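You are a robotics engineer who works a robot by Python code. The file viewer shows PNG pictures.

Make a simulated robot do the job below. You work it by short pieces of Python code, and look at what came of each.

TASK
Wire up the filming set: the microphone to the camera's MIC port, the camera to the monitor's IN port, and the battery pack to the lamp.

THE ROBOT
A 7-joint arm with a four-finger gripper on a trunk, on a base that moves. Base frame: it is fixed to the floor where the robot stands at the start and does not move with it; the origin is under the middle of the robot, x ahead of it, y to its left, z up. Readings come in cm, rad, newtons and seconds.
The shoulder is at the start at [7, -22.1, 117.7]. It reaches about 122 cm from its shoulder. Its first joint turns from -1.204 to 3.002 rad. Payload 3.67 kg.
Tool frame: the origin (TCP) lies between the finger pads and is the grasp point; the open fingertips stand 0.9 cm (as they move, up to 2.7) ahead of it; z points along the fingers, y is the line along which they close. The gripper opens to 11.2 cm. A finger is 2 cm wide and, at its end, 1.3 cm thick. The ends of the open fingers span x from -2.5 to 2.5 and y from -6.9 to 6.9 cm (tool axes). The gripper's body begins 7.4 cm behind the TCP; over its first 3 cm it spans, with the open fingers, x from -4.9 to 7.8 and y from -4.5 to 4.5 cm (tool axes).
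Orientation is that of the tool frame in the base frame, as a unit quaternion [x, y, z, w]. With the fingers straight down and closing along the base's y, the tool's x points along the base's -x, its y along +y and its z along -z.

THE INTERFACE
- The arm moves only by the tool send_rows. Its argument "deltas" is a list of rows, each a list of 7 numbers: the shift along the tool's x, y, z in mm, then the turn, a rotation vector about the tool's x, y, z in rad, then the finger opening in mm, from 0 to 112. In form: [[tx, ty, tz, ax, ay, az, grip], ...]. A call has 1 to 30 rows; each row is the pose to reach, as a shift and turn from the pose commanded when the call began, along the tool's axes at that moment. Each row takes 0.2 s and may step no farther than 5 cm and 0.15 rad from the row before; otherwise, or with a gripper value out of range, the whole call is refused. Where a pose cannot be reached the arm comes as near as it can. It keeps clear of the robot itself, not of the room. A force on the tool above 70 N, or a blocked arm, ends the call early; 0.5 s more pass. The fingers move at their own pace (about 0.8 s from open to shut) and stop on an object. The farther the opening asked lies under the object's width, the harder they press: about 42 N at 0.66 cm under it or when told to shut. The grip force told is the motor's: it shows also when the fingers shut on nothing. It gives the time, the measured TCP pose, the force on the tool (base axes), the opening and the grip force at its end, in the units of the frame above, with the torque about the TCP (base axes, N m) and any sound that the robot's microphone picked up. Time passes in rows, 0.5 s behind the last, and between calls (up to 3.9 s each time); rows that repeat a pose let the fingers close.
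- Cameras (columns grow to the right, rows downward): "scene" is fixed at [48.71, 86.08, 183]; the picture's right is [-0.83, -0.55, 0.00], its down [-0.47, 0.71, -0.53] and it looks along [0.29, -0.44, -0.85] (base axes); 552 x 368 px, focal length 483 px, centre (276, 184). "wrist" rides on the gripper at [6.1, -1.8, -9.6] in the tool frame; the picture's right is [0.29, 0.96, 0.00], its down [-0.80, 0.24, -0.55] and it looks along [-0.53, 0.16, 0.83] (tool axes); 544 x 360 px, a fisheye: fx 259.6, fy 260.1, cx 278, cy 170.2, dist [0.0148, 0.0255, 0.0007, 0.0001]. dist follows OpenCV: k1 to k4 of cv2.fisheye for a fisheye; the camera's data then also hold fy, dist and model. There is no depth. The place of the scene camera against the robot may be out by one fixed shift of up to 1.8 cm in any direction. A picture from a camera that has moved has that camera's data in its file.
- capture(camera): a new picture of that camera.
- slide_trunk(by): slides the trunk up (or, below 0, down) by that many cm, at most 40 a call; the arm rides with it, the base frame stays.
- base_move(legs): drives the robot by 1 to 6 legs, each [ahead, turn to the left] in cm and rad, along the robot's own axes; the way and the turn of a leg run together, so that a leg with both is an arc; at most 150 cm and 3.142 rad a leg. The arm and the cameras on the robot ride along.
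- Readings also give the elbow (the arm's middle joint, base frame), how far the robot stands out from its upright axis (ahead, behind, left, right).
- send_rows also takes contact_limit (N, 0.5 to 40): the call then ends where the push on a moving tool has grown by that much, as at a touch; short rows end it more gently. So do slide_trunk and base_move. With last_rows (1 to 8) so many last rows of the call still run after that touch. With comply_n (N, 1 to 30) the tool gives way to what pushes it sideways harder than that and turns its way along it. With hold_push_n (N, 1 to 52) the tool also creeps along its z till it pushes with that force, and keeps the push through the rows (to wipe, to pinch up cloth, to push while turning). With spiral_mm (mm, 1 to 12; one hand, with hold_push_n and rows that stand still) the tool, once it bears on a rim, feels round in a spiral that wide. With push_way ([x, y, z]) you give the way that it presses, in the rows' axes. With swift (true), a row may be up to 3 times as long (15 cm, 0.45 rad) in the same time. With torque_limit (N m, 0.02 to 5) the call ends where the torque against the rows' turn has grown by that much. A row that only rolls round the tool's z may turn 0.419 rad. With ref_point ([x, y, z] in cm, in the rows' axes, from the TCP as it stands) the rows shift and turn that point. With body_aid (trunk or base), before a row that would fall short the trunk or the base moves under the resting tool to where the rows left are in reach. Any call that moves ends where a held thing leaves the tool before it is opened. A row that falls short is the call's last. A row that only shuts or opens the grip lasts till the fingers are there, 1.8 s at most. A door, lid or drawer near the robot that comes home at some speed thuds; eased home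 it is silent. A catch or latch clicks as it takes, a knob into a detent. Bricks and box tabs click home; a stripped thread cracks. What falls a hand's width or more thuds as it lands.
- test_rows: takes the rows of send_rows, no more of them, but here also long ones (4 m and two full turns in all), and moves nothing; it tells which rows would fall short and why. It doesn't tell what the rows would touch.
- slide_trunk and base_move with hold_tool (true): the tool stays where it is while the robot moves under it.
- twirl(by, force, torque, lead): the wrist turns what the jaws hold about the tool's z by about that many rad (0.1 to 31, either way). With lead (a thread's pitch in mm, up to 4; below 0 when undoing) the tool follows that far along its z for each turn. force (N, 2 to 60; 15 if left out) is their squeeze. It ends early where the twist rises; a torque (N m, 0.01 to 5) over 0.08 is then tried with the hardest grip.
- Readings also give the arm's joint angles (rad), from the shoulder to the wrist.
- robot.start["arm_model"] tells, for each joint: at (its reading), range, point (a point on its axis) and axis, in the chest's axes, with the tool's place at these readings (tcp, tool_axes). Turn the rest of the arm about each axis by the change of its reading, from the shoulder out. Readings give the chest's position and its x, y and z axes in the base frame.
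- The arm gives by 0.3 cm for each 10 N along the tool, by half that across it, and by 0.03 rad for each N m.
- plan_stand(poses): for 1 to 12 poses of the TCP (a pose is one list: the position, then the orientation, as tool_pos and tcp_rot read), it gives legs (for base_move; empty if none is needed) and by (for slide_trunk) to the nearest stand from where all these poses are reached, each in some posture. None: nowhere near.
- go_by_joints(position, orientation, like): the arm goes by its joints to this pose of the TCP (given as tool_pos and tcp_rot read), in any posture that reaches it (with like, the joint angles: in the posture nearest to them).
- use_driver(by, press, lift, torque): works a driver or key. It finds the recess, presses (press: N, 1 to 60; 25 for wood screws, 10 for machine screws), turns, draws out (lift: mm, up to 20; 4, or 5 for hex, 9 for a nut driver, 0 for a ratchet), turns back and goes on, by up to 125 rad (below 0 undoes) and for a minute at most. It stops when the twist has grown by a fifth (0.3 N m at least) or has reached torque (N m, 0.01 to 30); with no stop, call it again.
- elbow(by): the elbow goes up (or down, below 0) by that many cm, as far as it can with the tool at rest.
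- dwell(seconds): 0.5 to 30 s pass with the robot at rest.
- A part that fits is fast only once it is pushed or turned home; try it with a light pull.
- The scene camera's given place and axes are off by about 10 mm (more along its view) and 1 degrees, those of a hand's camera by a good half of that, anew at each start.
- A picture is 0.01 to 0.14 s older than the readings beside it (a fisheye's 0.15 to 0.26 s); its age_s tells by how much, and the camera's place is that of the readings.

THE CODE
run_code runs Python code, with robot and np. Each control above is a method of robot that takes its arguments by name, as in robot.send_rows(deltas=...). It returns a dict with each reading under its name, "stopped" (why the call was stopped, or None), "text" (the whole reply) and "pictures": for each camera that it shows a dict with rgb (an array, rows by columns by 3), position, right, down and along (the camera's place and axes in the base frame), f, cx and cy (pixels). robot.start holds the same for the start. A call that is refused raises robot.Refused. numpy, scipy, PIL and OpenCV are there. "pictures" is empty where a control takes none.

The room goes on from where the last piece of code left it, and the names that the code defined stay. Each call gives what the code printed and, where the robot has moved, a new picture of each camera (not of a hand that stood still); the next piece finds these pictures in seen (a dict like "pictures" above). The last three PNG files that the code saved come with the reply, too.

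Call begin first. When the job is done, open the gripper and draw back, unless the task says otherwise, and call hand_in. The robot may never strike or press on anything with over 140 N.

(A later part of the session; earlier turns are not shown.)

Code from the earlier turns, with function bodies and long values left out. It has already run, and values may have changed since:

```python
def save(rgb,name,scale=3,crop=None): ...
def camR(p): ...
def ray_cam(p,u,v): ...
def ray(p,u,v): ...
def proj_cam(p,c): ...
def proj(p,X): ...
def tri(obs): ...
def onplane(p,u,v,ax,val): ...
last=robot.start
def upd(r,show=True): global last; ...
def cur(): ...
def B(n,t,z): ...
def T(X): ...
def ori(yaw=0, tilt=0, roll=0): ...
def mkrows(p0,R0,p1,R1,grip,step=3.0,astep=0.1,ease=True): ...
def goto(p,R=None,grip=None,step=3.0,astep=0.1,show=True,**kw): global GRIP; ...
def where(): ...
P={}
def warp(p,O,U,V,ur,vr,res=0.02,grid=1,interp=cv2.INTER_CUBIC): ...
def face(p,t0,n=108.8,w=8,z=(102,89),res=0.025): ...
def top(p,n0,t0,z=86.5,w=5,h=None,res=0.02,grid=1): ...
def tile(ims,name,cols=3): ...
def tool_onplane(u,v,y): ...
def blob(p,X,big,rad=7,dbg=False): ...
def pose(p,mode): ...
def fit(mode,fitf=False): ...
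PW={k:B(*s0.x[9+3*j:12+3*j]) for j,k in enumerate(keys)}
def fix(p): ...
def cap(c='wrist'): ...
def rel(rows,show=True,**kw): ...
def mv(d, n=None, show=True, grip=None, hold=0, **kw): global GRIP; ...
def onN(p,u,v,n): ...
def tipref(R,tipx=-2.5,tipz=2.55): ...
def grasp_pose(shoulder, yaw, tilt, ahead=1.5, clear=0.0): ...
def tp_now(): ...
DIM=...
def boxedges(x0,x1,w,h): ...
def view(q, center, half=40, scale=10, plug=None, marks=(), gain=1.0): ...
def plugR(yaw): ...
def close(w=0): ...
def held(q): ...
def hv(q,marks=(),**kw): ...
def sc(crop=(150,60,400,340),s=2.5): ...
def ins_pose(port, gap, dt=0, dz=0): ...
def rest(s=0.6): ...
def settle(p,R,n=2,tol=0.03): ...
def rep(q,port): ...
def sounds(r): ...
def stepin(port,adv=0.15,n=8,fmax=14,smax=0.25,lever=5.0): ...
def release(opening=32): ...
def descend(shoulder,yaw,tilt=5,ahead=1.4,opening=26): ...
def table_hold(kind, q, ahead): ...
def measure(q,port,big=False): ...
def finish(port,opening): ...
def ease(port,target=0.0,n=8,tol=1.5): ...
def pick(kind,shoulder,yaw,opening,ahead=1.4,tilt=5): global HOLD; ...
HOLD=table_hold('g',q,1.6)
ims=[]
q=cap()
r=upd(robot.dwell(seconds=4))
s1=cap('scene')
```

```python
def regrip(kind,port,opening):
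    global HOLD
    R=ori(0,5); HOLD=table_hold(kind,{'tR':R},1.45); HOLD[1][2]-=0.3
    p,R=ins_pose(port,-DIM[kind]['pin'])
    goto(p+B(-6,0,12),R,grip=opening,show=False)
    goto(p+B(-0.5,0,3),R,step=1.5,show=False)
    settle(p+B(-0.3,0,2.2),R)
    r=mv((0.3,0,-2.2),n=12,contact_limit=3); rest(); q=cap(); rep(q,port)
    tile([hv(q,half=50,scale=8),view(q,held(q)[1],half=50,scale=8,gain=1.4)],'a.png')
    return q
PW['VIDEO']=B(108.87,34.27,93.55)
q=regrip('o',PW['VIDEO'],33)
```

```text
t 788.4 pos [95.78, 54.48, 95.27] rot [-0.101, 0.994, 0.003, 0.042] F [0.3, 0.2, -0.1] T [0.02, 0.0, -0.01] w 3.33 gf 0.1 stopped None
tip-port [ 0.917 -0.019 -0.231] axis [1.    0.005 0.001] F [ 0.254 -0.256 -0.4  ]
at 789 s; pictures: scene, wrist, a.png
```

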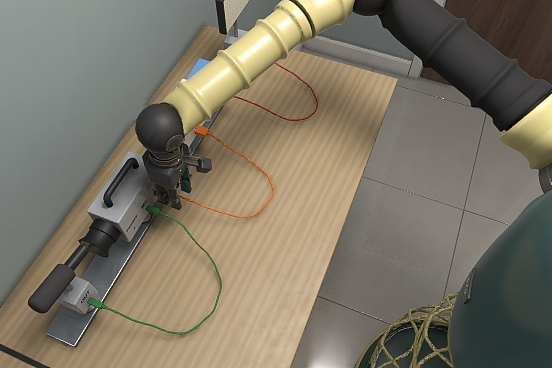

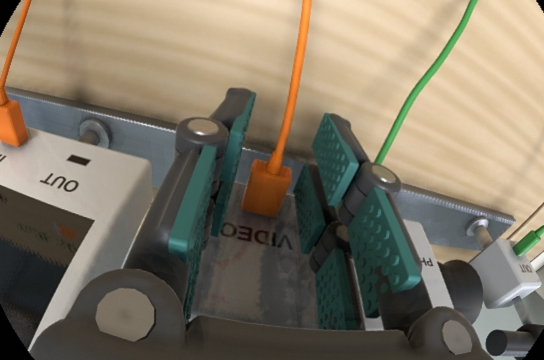

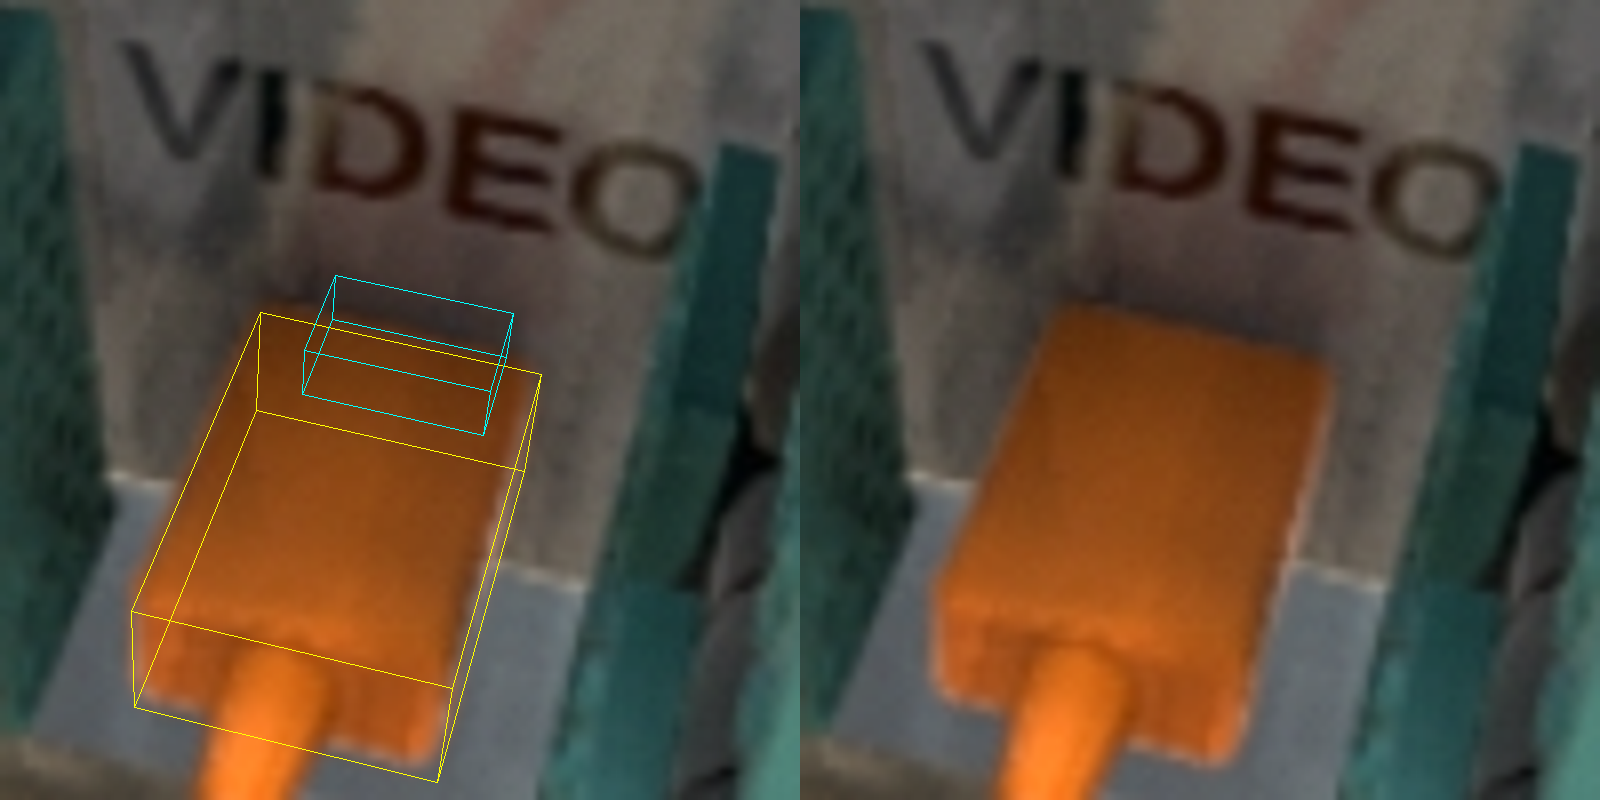

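```python
def stepout(port,n=22,fmax=20):
    for i in range(n):
        F=T(last['wrist_force'])
        d=(-0.13,np.clip(F[1]*0.008,-.05,.05) if abs(F[1])>1.5 else 0,np.clip(F[2]*0.012,-.05,.05) if abs(F[2])>1.5 else 0)
        r=mv(d,n=1,hold=3,show=False); q=cap(); k,o,R=held(q); F=T(r['wrist_force'])
        print('shoulder-port',T(o-port),'F',F,'w',r['width'],sounds(r),r['stopped'])
        if r['stopped'] or np.linalg.norm(F)>fmax or T(o-port)[0]<-DIM[k]['pin']-0.35: break
    return q
mv((0,0.07,0.17),n=1,hold=1,show=False)
close(24);close(8);ease(PW['VIDEO'],0)
q=stepout(PW['VIDEO'])
tile([hv(q,half=36,scale=9),view(q,held(q)[1],half=36,scale=9,gain=1.4)],'a.png')
```

```text
t 790.7 pos [95.58, 54.61, 95.68] rot [-0.101, 0.994, 0.004, 0.042] F [0.0, 0.4, 0.4] T [0.03, 0.01, -0.05] w 2.45 gf 0.0 stopped None
t 791.9 pos [95.55, 54.58, 95.65] rot [-0.1, 0.994, 0.003, 0.042] F [-0.4, -3.0, -0.5] T [-0.06, 0.05, -0.07] w 2.1 gf 41.7 stopped None
ease 0 [ 0.022 -0.011  0.082] F [-1.086 -1.819 -0.2  ]
shoulder-port [-0.024  0.032  0.129] F [ 3.037 -0.62   1.   ] w 2.1 [] None
shoulder-port [-0.033  0.029  0.129] F [4.903 0.019 0.2  ] w 2.1 [] None
shoulder-port [-0.109  0.052  0.112] F [8.501 2.142 0.4  ] w 2.1 [] None
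shoulder-port [-0.239  0.022  0.169] F [8.755 1.886 0.1  ] w 2.1 [] None
shoulder-port [-0.366 -0.023  0.159] F [ 8.904  0.12  -0.2  ] w 2.1 [] None
shoulder-port [-0.389  0.132  0.062] F [ 8.684 -0.957 -0.5  ] w 2.1 [] None
shoulder-port [-0.39   0.134  0.061] F [ 9.018 -0.821 -0.4  ] w 2.1 [] None
shoulder-port [-0.904  0.154  0.006] F [ 0.174 -0.648  0.8  ] w 2.1 ['heard: pop'] None
shoulder-port [-1.102  0.054  0.087] F [-0.414 -0.528 -0.1  ] w 2.1 [] None
shoulder-port [-1.183 -0.095  0.142] F [0.178 0.372 0.3  ] w 2.1 [] None
shoulder-port [-1.466  0.146 -0.027] F [ 0.194 -0.55  -0.5  ] w 2.1 [] None
at 803 s; pictures: scene, wrist, a.png
```

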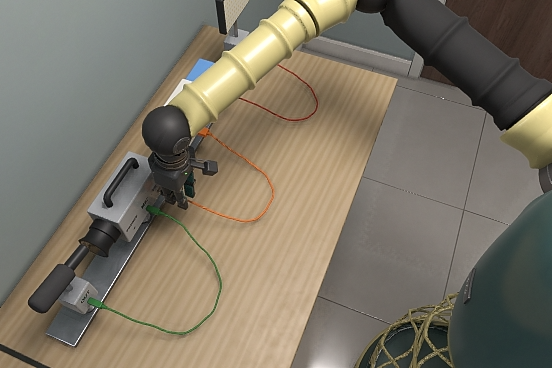

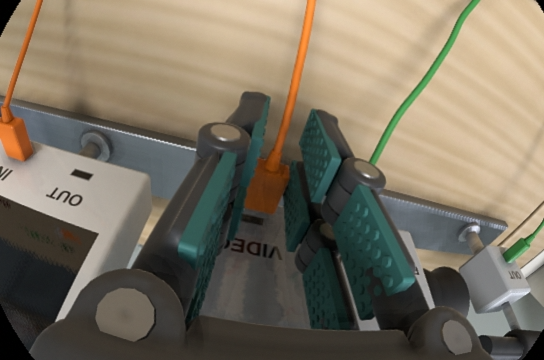

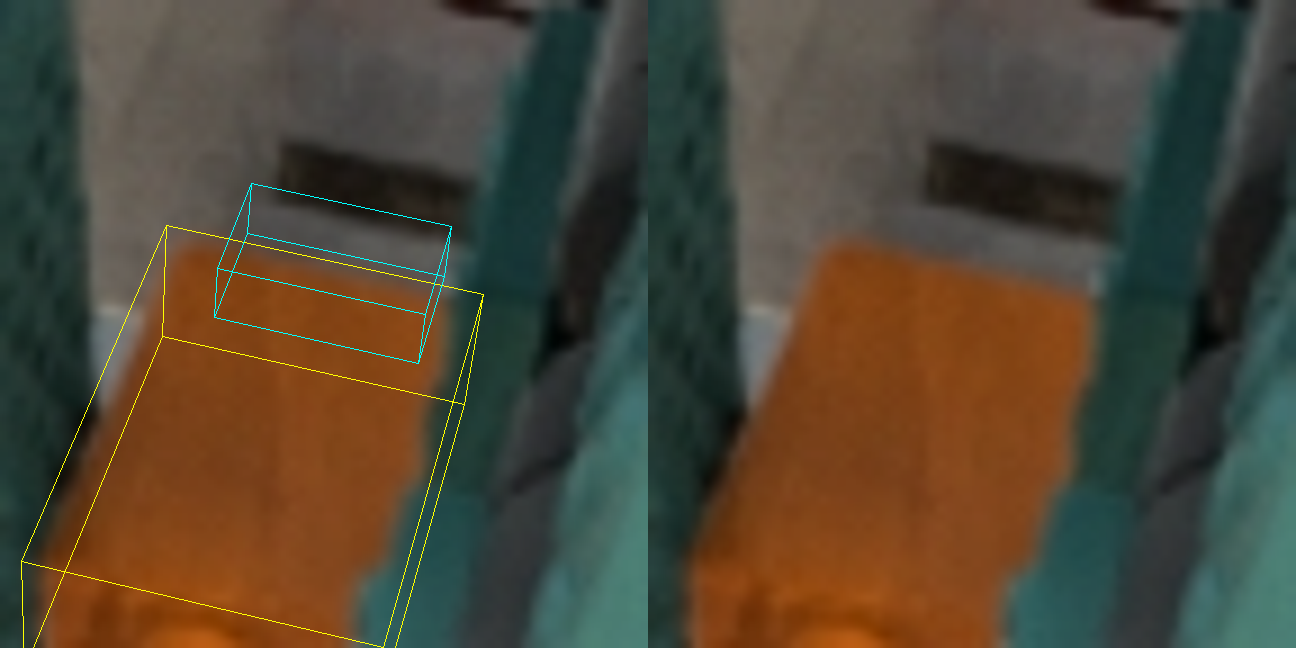

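```python
rest(2)
mv((0,-0.06,0),n=1,hold=1,show=False)
r=mv((0.9,0,0),n=20,contact_limit=3); rest(); q=cap(); rep(q,PW['VIDEO'])
q=stepin(PW['VIDEO'],adv=0.12,n=16,fmax=17)
tile([hv(q,half=36,scale=9),view(q,held(q)[1],half=36,scale=9,gain=1.4)],'a.png')
```

```text
t 808.2 pos [94.74, 54.41, 95.61] rot [-0.102, 0.994, 0.004, 0.046] F [-0.4, 0.0, 1.0] T [-0.01, -0.04, 0.02] w 2.1 gf 41.9 stopped stopped in row 12: the force on the tool changed by as much as was asked; the commanded pose now lies on the row's line, as far along as the tool got
tip-port [-0.083 -0.067  0.066] axis [1.    0.003 0.002] F [0.296 0.45  0.6  ]
shoulder-port [-1.03   0.044  0.102] F [-1.276 -0.25   0.9  ] Tq [0.018 0.037 0.02 ] w 2.1 [] None
shoulder-port [-0.788 -0.016 -0.092] F [-2.469  0.402  1.3  ] Tq [-0.002  0.041  0.05 ] w 2.1 [] None
shoulder-port [-0.742 -0.102  0.003] F [-3.767 -0.455  0.5  ] Tq [ 0.012  0.059 -0.01 ] w 2.1 [] None
shoulder-port [-0.628  0.126 -0.   ] F [-5.257 -0.253  1.1  ] Tq [0.036 0.074 0.01 ] w 2.1 [] None
shoulder-port [-0.431  0.044  0.071] F [-7.021  0.107  1.3  ] Tq [-0.064  0.085 -0.02 ] w 2.1 [] None
shoulder-port [-0.513  0.038  0.02 ] F [-8.461 -1.946  1.3  ] Tq [-0.07   0.157 -0.16 ] w 2.1 [] None
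shoulder-port [-0.495  0.039  0.018] F [-10.088  -1.92    1.5  ] Tq [-0.023  0.137 -0.1  ] w 2.1 [] None
shoulder-port [-0.433  0.11   0.087] F [-12.654  -0.987  -0.8  ] Tq [-0.028  0.312 -0.02 ] w 2.1 [] None
shoulder-port [-0.107 -0.011  0.151] F [-8.728 -0.258  0.6  ] Tq [0.002 0.112 0.02 ] w 2.1 ['heard: snap'] None
shoulder-port [-0.102  0.097  0.022] F [-8.37   0.995 -0.6  ] Tq [0.014 0.171 0.04 ] w 2.1 [] None
shoulder-port [-0.033  0.094 -0.07 ] F [-14.591   0.021   0.4  ] Tq [0.011 0.304 0.   ] w 2.1 [] None
shoulder-port [-0.08   0.017  0.046] F [-17.269  -2.596   1.4  ] Tq [ 0.013  0.365 -0.05 ] w 2.1 [] None
at 822 s; pictures: scene, wrist, a.png
```

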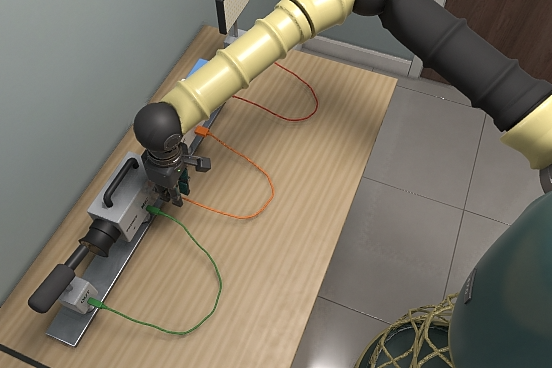

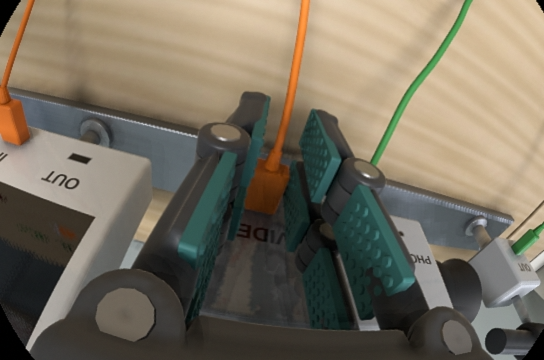

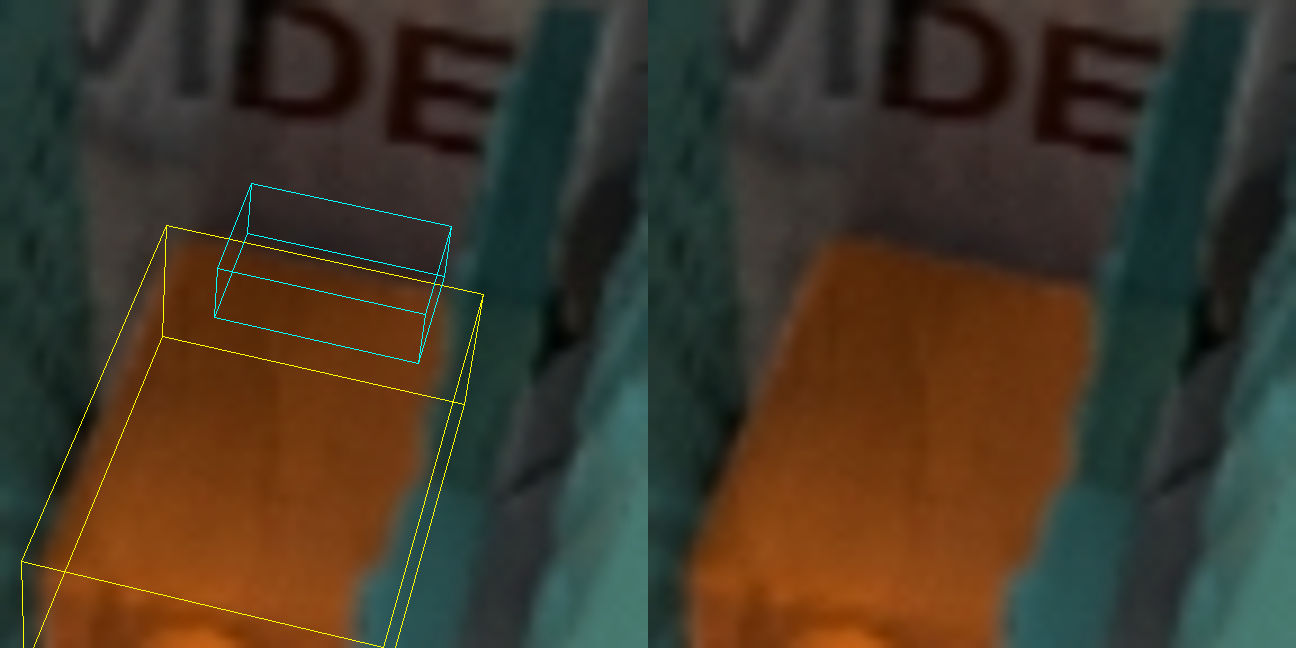

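```python
ease(PW['VIDEO'],0);finish(PW['VIDEO'],35)
goto(B(96,30,107),ori(0,5),show=False)
PW['bat']=B(108.78,3.5,93.55)
q=regrip('r',PW['bat'],27);where()
```

```text
ease 0 [-0.014  0.037  0.115] F [-1.076  0.73   0.5  ]
ease 3 [-0.119 -0.077  0.034] F [2.088 2.227 0.   ]
ease -9 [-0.078 -0.071  0.08 ] F [-7.335  0.069 -0.7  ]
ease 0 [-0.069  0.065  0.068] F [ 0.074 -1.138  0.5  ]
t 841.7 pos [95.64, 54.6, 95.64] rot [-0.101, 0.994, 0.003, 0.044] F [0.3, 0.1, 0.2] T [-0.01, 0.0, 0.02] w 3.5 gf 0.0 stopped None
[]
t 844.1 pos [92.55, 53.91, 102.01] rot [-0.101, 0.994, 0.003, 0.045] F [0.2, 0.1, 0.1] T [-0.02, 0.02, 0.01] w 3.5 gf 0.2 stopped None
[]
t 854.8 pos [101.92, 24.64, 95.42] rot [-0.1, 0.994, 0.004, 0.042] F [0.3, 0.1, 0.6] T [0.0, -0.04, 0.01] w 2.69 gf 0.0 stopped None
tip-port [1.199 0.242 0.124] axis [ 1.     0.001 -0.002] F [-0.45   0.296  0.1  ]
table pos [104.789   3.743  95.43 ] x [-0.996  0.001 -0.084] z [ 0.084 -0.001 -0.996] joints [1.862, 0.915, 1.206, 1.679, 1.674, 1.361, -2.407] elbow [ 64.897 -24.912 123.99 ]
at 855 s; pictures: scene, wrist, a.png
```

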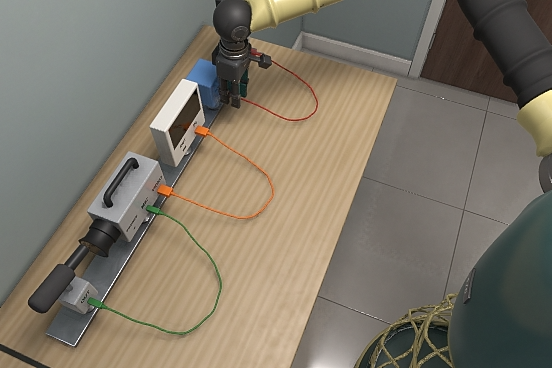

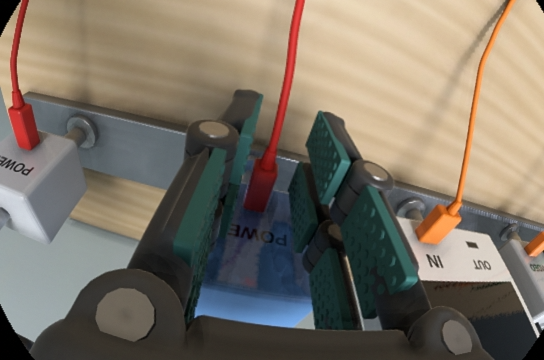

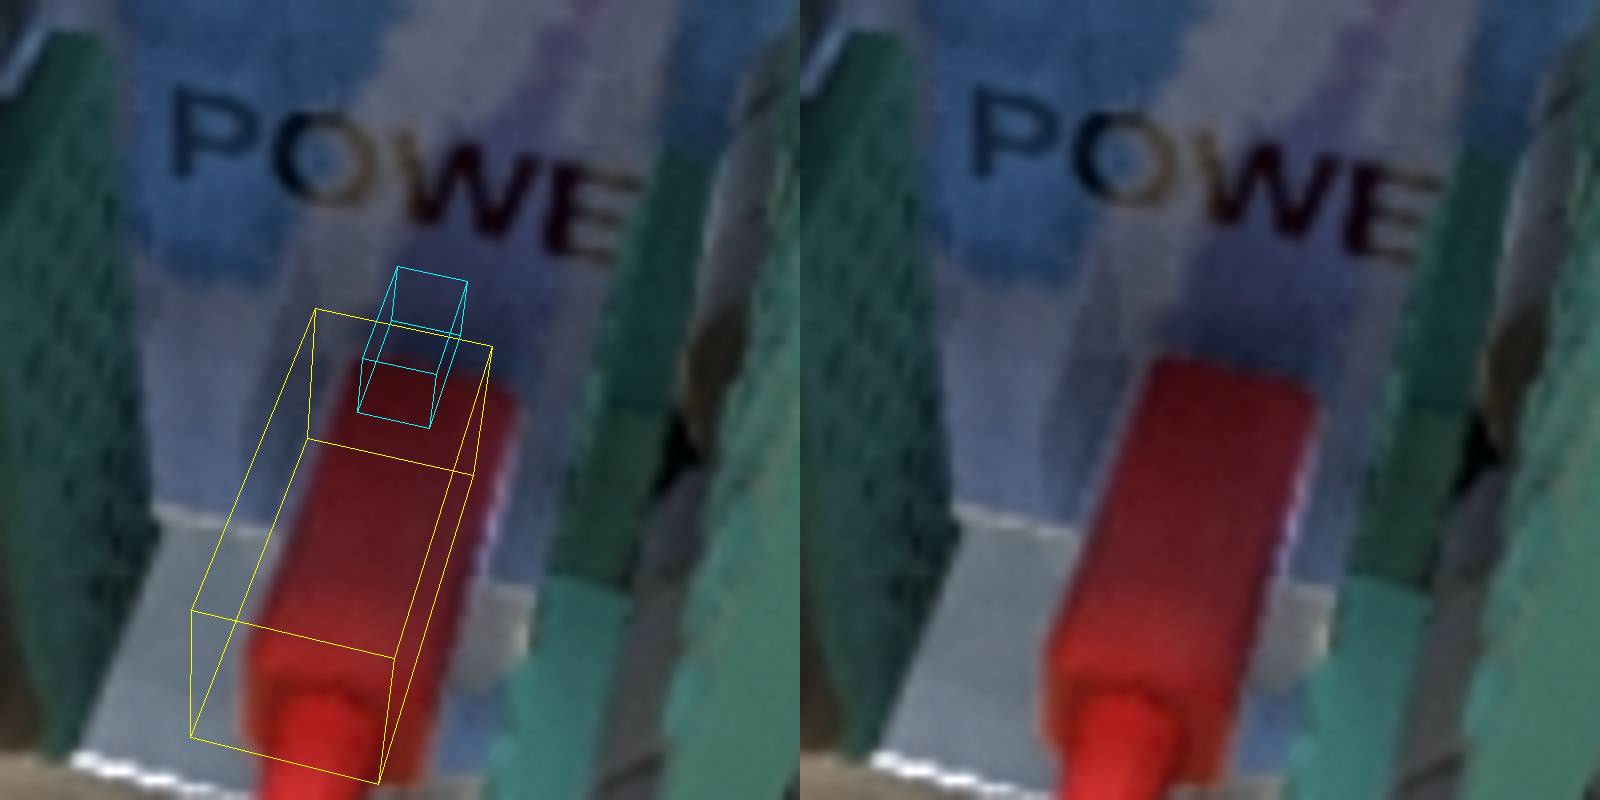

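```python
mv((-0.1,-0.3,-0.12),n=2,hold=1,show=False)
close(17);q=cap();a=hv(q,half=36,scale=9);close(0);ease(PW['bat'],0)
q=stepout(PW['bat'])
tile([a,hv(q,half=36,scale=9),view(q,held(q)[1],half=36,scale=9,gain=1.4)],'a.png')
```

```text
t 857.3 pos [101.73, 24.35, 95.3] rot [-0.1, 0.994, 0.009, 0.041] F [-0.1, -0.1, 0.1] T [-0.01, 0.01, 0.0] w 1.67 gf 0.1 stopped None
t 858.5 pos [101.71, 24.38, 95.31] rot [-0.1, 0.994, 0.004, 0.042] F [-0.3, 0.2, -0.3] T [-0.03, 0.03, -0.03] w 1.33 gf 41.1 stopped None
ease 0 [-0.148 -0.086 -0.052] F [-0.254  0.256 -0.3  ]
shoulder-port [-0.032 -0.041 -0.15 ] F [5.947 1.133 0.1  ] w 1.33 [] None
shoulder-port [-0.102 -0.1   -0.036] F [5.169 2.822 0.5  ] w 1.33 [] None
shoulder-port [-0.206 -0.038 -0.091] F [7.831 1.36  0.   ] w 1.33 [] None
shoulder-port [-0.26  -0.142  0.006] F [9.85  1.254 0.3  ] w 1.33 [] None
shoulder-port [-0.327 -0.117  0.032] F [ 8.904  0.12  -0.7  ] w 1.33 [] None
shoulder-port [-0.855 -0.064 -0.083] F [0.81  1.468 0.4  ] w 1.33 ['heard: pop'] None
shoulder-port [-0.948 -0.101 -0.143] F [-0.027  2.863  0.6  ] w 1.33 [] None
shoulder-port [-1.03  -0.041 -0.08 ] F [-0.194  0.55   0.5  ] w 1.33 [] None
shoulder-port [-1.174 -0.088 -0.155] F [ 0.136 -0.334  0.7  ] w 1.33 [] None
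shoulder-port [-1.438 -0.049 -0.163] F [ 0.14   0.686 -0.7  ] w 1.33 [] None
shoulder-port [-1.548 -0.02  -0.119] F [ 0.08   0.392 -0.6  ] w 1.33 [] None
at 869 s; pictures: scene, wrist, a.png
```

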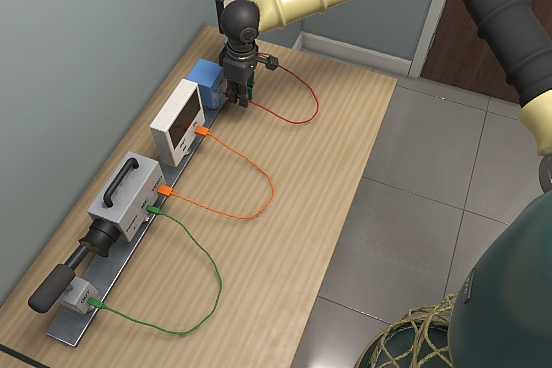

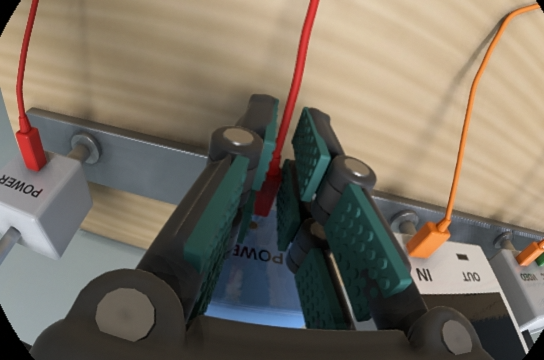

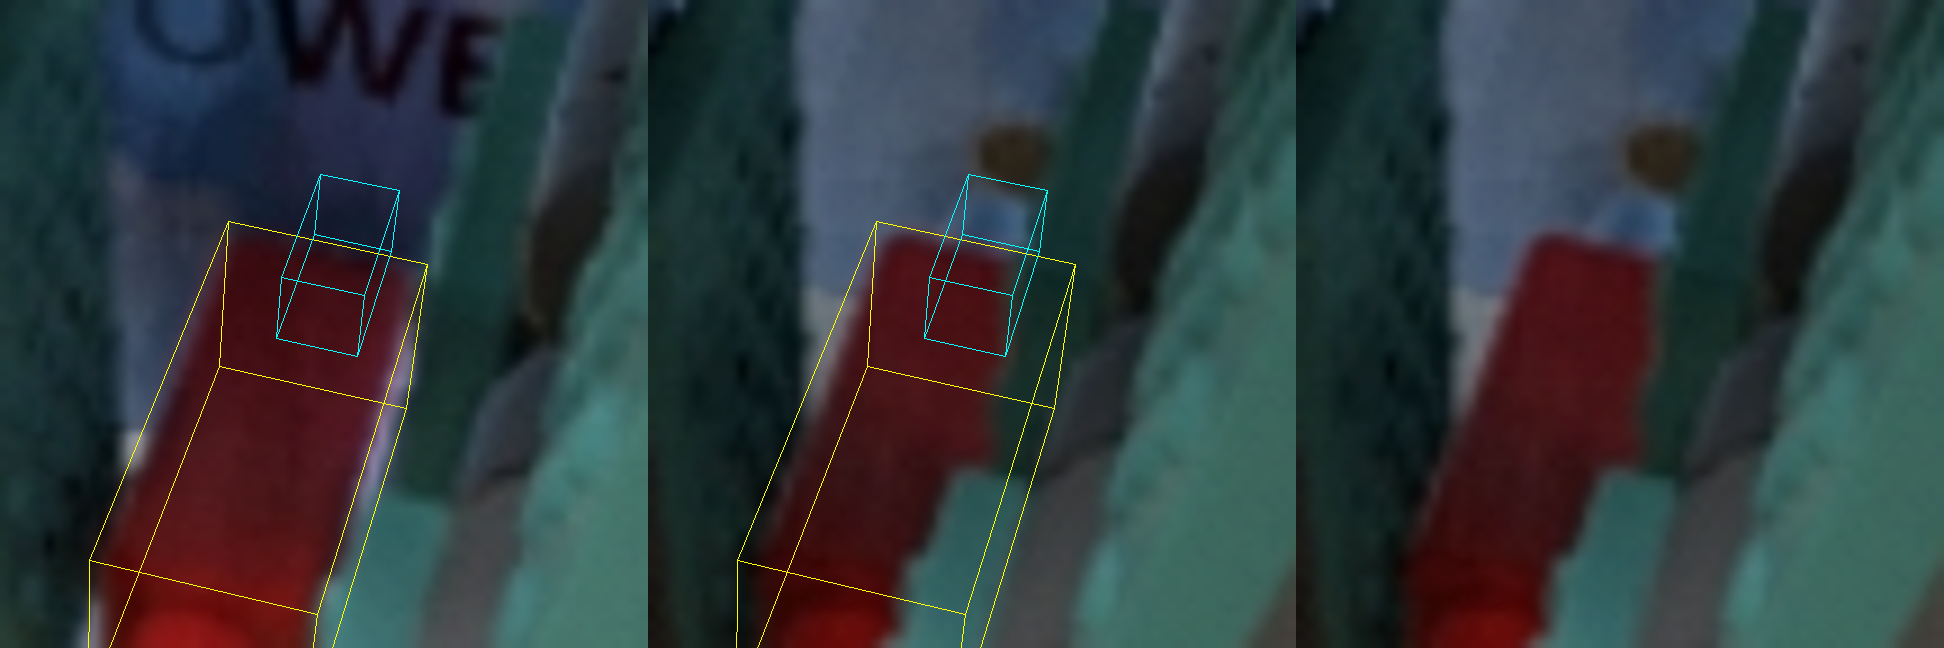

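```python
rest(2)
mv((0,0.04,0.03),n=1,hold=1,show=False)
r=mv((0.9,0,0),n=20,contact_limit=3); rest(); q=cap(); rep(q,PW['bat'])
q=stepin(PW['bat'],adv=0.12,n=18,fmax=17)
tile([hv(q,half=36,scale=9),view(q,held(q)[1],half=36,scale=9,gain=1.4)],'a.png')
```

```text
t 875.3 pos [101.05, 24.17, 95.24] rot [-0.1, 0.994, 0.004, 0.043] F [0.3, -0.8, 0.7] T [-0.01, -0.07, -0.07] w 1.33 gf 42.0 stopped stopped in row 19: the force on the tool changed by as much as was asked; the commanded pose now lies on the row's line, as far along as the tool got
tip-port [ 0.474 -0.125 -0.013] axis [ 1.    -0.003 -0.   ] F [-0.438 -1.646  1.1  ]
shoulder-port [-0.773 -0.199 -0.02 ] F [-3.609 -0.181  1.6  ] Tq [-0.031 -0.004 -0.02 ] w 1.33 [] None
shoulder-port [-0.652 -0.045 -0.017] F [-4.693 -1.491  2.1  ] Tq [-0.043 -0.012 -0.07 ] w 1.33 [] None
shoulder-port [-0.755  0.078 -0.112] F [-5.685  0.651 -0.8  ] Tq [-0.021  0.096  0.   ] w 1.33 [] None
shoulder-port [-0.458  0.022 -0.065] F [-9.042 -0.296  0.2  ] Tq [ 0.005  0.173 -0.04 ] w 1.33 [] None
shoulder-port [-0.461 -0.062 -0.047] F [-9.436 -0.726 -0.7  ] Tq [-0.001  0.194 -0.01 ] w 1.33 [] None
shoulder-port [-0.368 -0.091 -0.033] F [-12.064  -0.598  -0.6  ] Tq [-0.001  0.245  0.01 ] w 1.33 [] None
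shoulder-port [-0.146  0.004 -0.113] F [-8.614 -1.2    0.   ] Tq [-0.017  0.116 -0.02 ] w 1.33 [] None
shoulder-port [-0.097  0.01  -0.113] F [-8.59  -0.082 -0.1  ] Tq [-0.05   0.153 -0.02 ] w 1.33 ['heard: snap'] None
shoulder-port [-0.067 -0.078 -0.082] F [-8.172  1.465  0.4  ] Tq [0.06  0.192 0.06 ] w 1.33 [] None
shoulder-port [-0.06 -0.07 -0.11] F [-11.445   1.93    0.1  ] Tq [0.04  0.247 0.1  ] w 1.33 [] None
shoulder-port [-0.059 -0.051 -0.052] F [-15.371   1.201   0.   ] Tq [0.013 0.314 0.   ] w 1.33 [] None
shoulder-port [-0.057 -0.048 -0.046] F [-17.633  -0.379  -0.6  ] Tq [ 0.07   0.343 -0.03 ] w 1.33 [] None
at 889 s; pictures: scene, wrist, a.png
```

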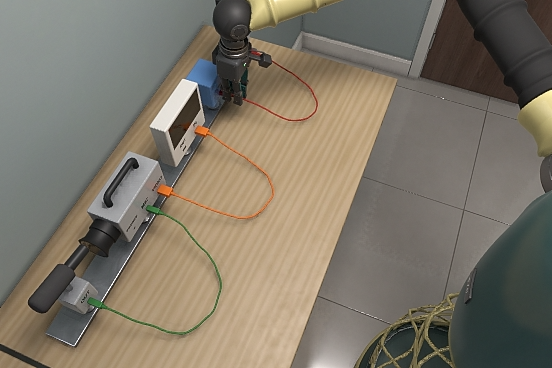

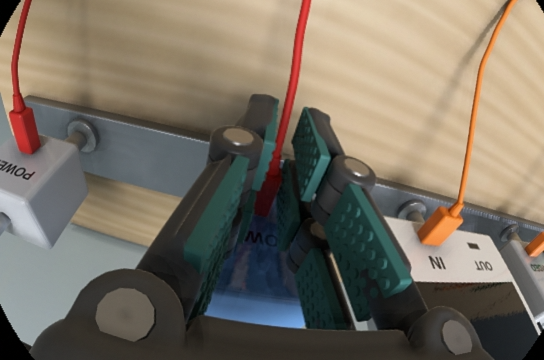

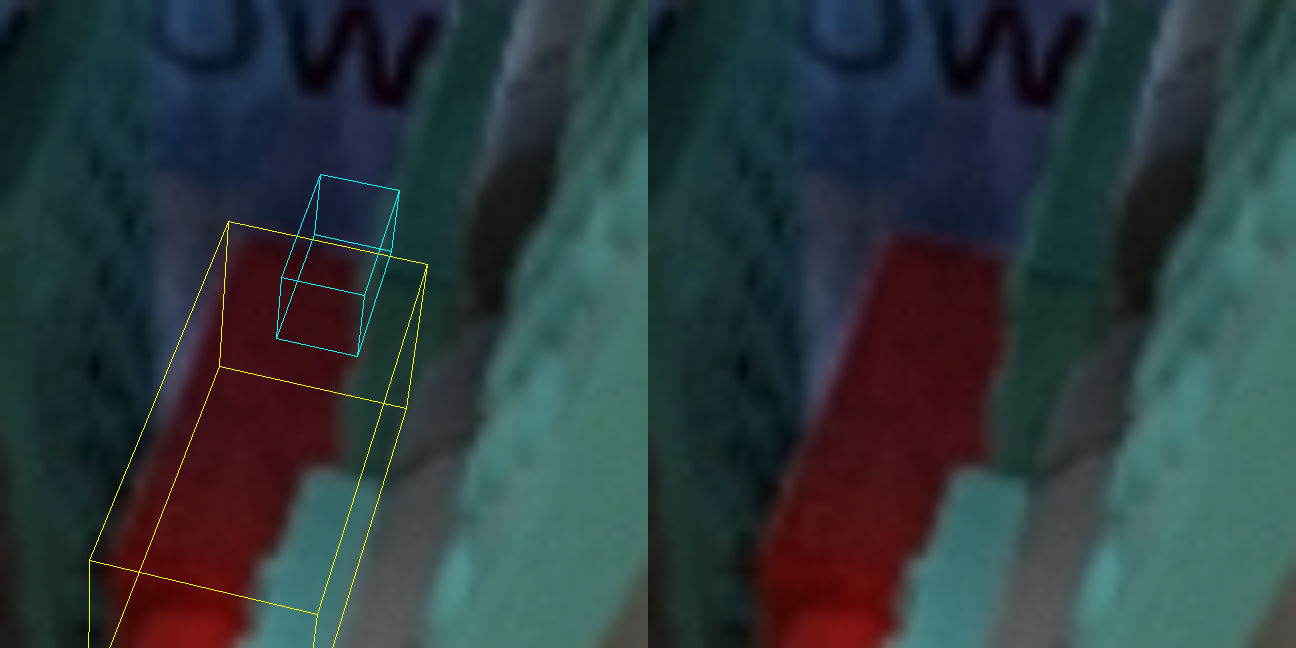

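```python
ease(PW['bat'],0);finish(PW['bat'],32)
goto(B(92,2,106),ori(0,5),grip=112,show=False)
goto(B(91,-5,106),ori(-90,0),astep=0.14,show=False)
goto(B(92,-12,106),ori(-180,0),astep=0.14,show=False)
ims=[]
for name,t in [('lamp',-11),('bat',4.5),('IN',18),('VIDEO',35.5),('MIC',40.5),('mic',62.5)]:
    r=goto(B(100.3,t,104),ori(-180,-10),show=False,step=2.5)
    if r['stopped']: break
    rest();q=cap()
    tp=T(PW[name]);ims.append(top(q,107,tp[1],z=94.15,w=4,h=3.5,res=0.014,grid=1))
tile(ims[::-1],'a.png',3)
goto(B(86,45,116),ori(-150,0),show=False)
goto(B(78,25,120),ori(-60,0),astep=0.14,show=False)
goto(B(68,5,122),ori(0,0),show=False)
r=upd(robot.dwell(seconds=4));print(sounds(r));where()
save(cap('scene')['rgb'],'b.png')
```

```text
ease 0 [-0.038 -0.064 -0.036] F [-0.717  1.984 -1.   ]
ease 3 [-0.105 -0.094 -0.033] F [ 4.273 -0.567  0.1  ]
ease -9 [-0.003  0.026 -0.115] F [-8.53   0.212  0.2  ]
ease 0 [ 0.005 -0.124 -0.092] F [ 0.19 -1.57  0.  ]
t 912.6 pos [101.86, 24.44, 95.39] rot [-0.099, 0.994, 0.006, 0.04] F [0.5, 0.7, 0.0] T [0.0, -0.01, 0.0] w 3.2 gf 0.1 stopped None
[]
t 915.1 pos [98.6, 23.97, 101.72] rot [-0.099, 0.994, 0.007, 0.04] F [-0.5, -0.2, -0.2] T [-0.01, 0.01, -0.04] w 3.2 gf 0.0 stopped None
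[]
t 948.2 pos [65.25, 18.56, 121.92] rot [-0.1, 0.995, -0.002, 0.0] F [0.3, 0.5, -0.2] T [0.0, -0.01, 0.0] w 11.15 gf 0.1 stopped None
[]
table pos [ 67.644   5.125 121.92 ] x [-1.     0.001  0.   ] z [-0.    -0.004 -1.   ] joints [2.086, 1.265, 1.738, 2.314, 2.155, 1.93, -1.965] elbow [ 48.048 -34.647 125.55 ]
at 948 s; pictures: scene, wrist, a.png, b.png
```

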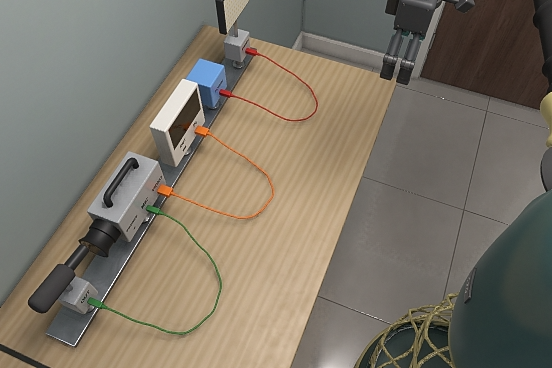

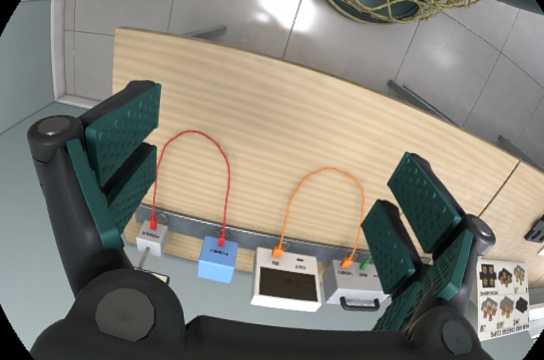

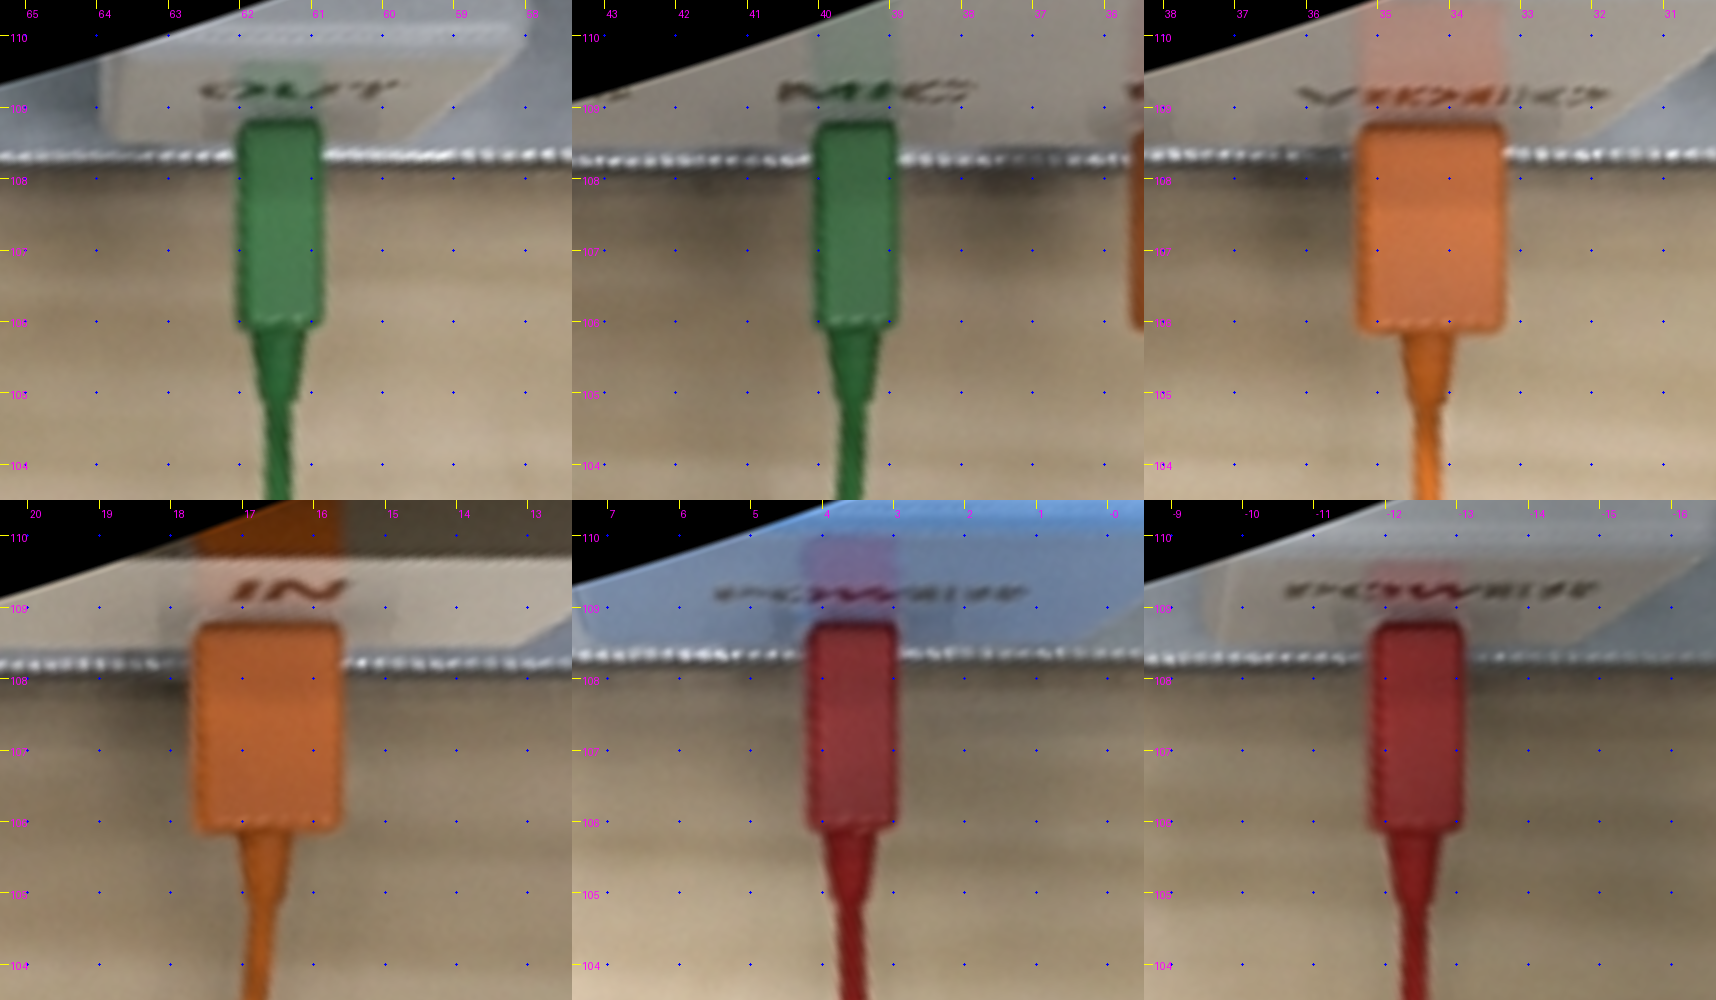

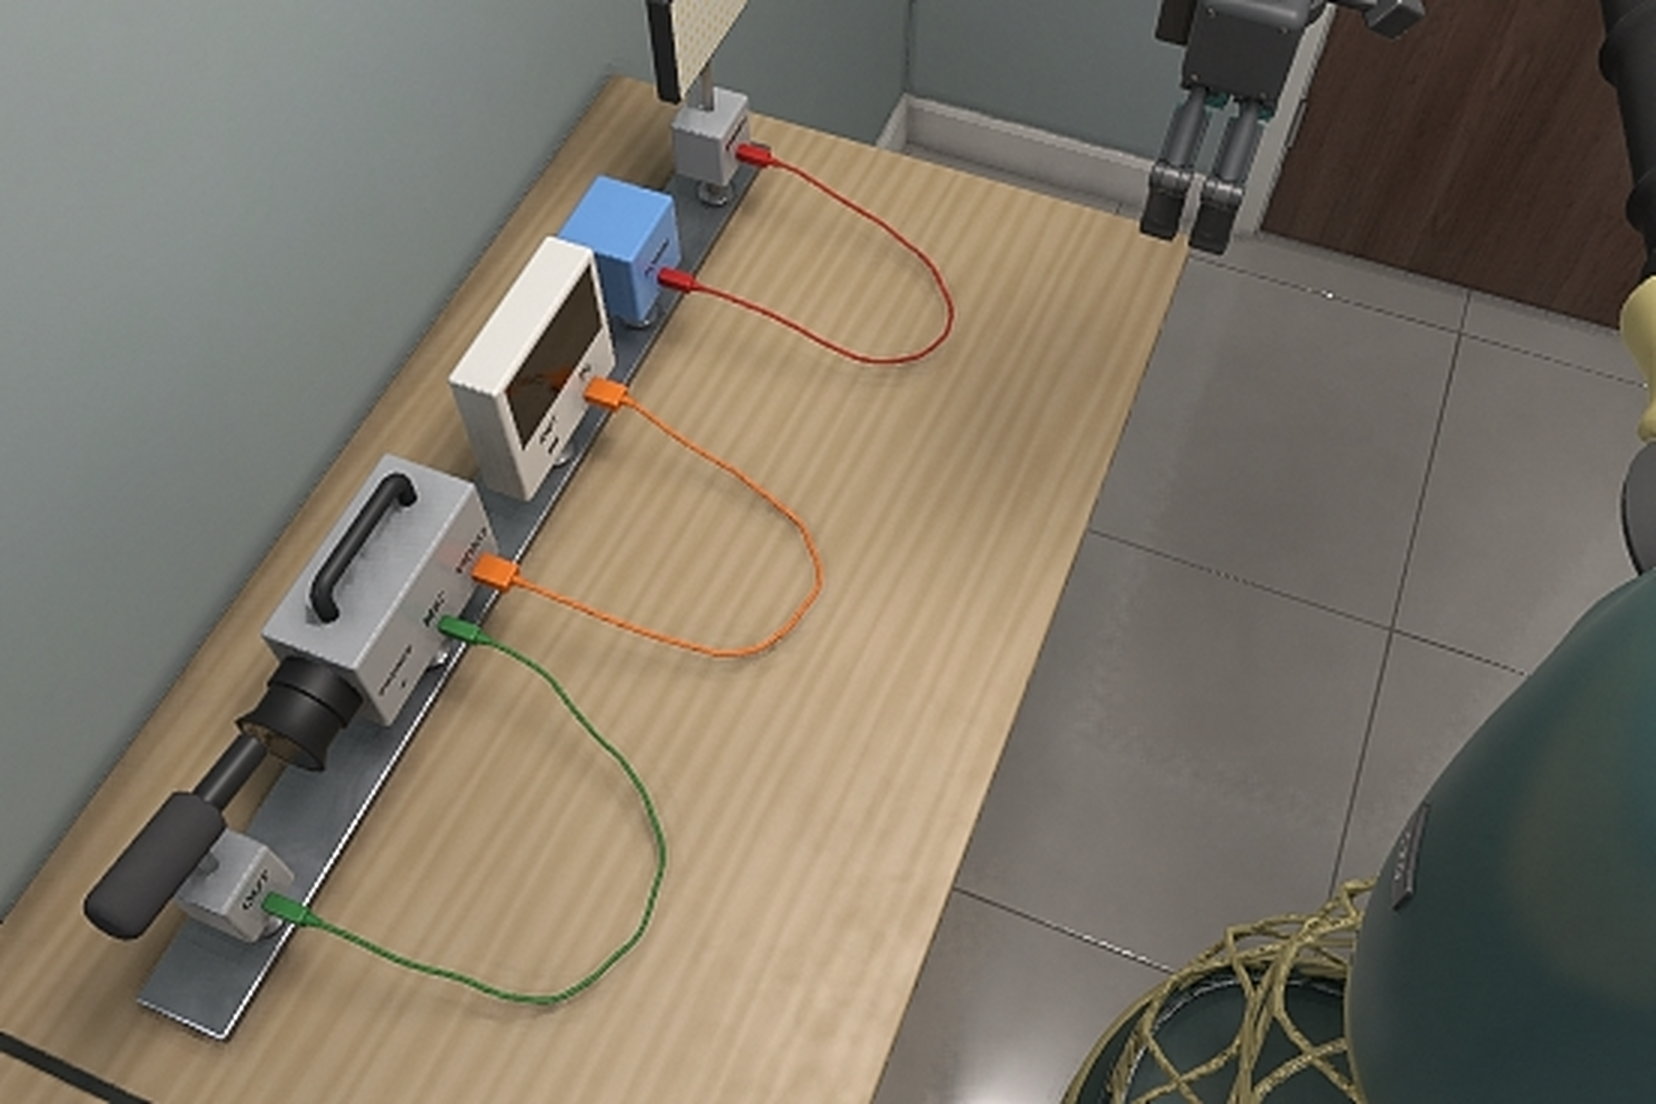

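Request:
hand_in()

```text
Handed in.
```

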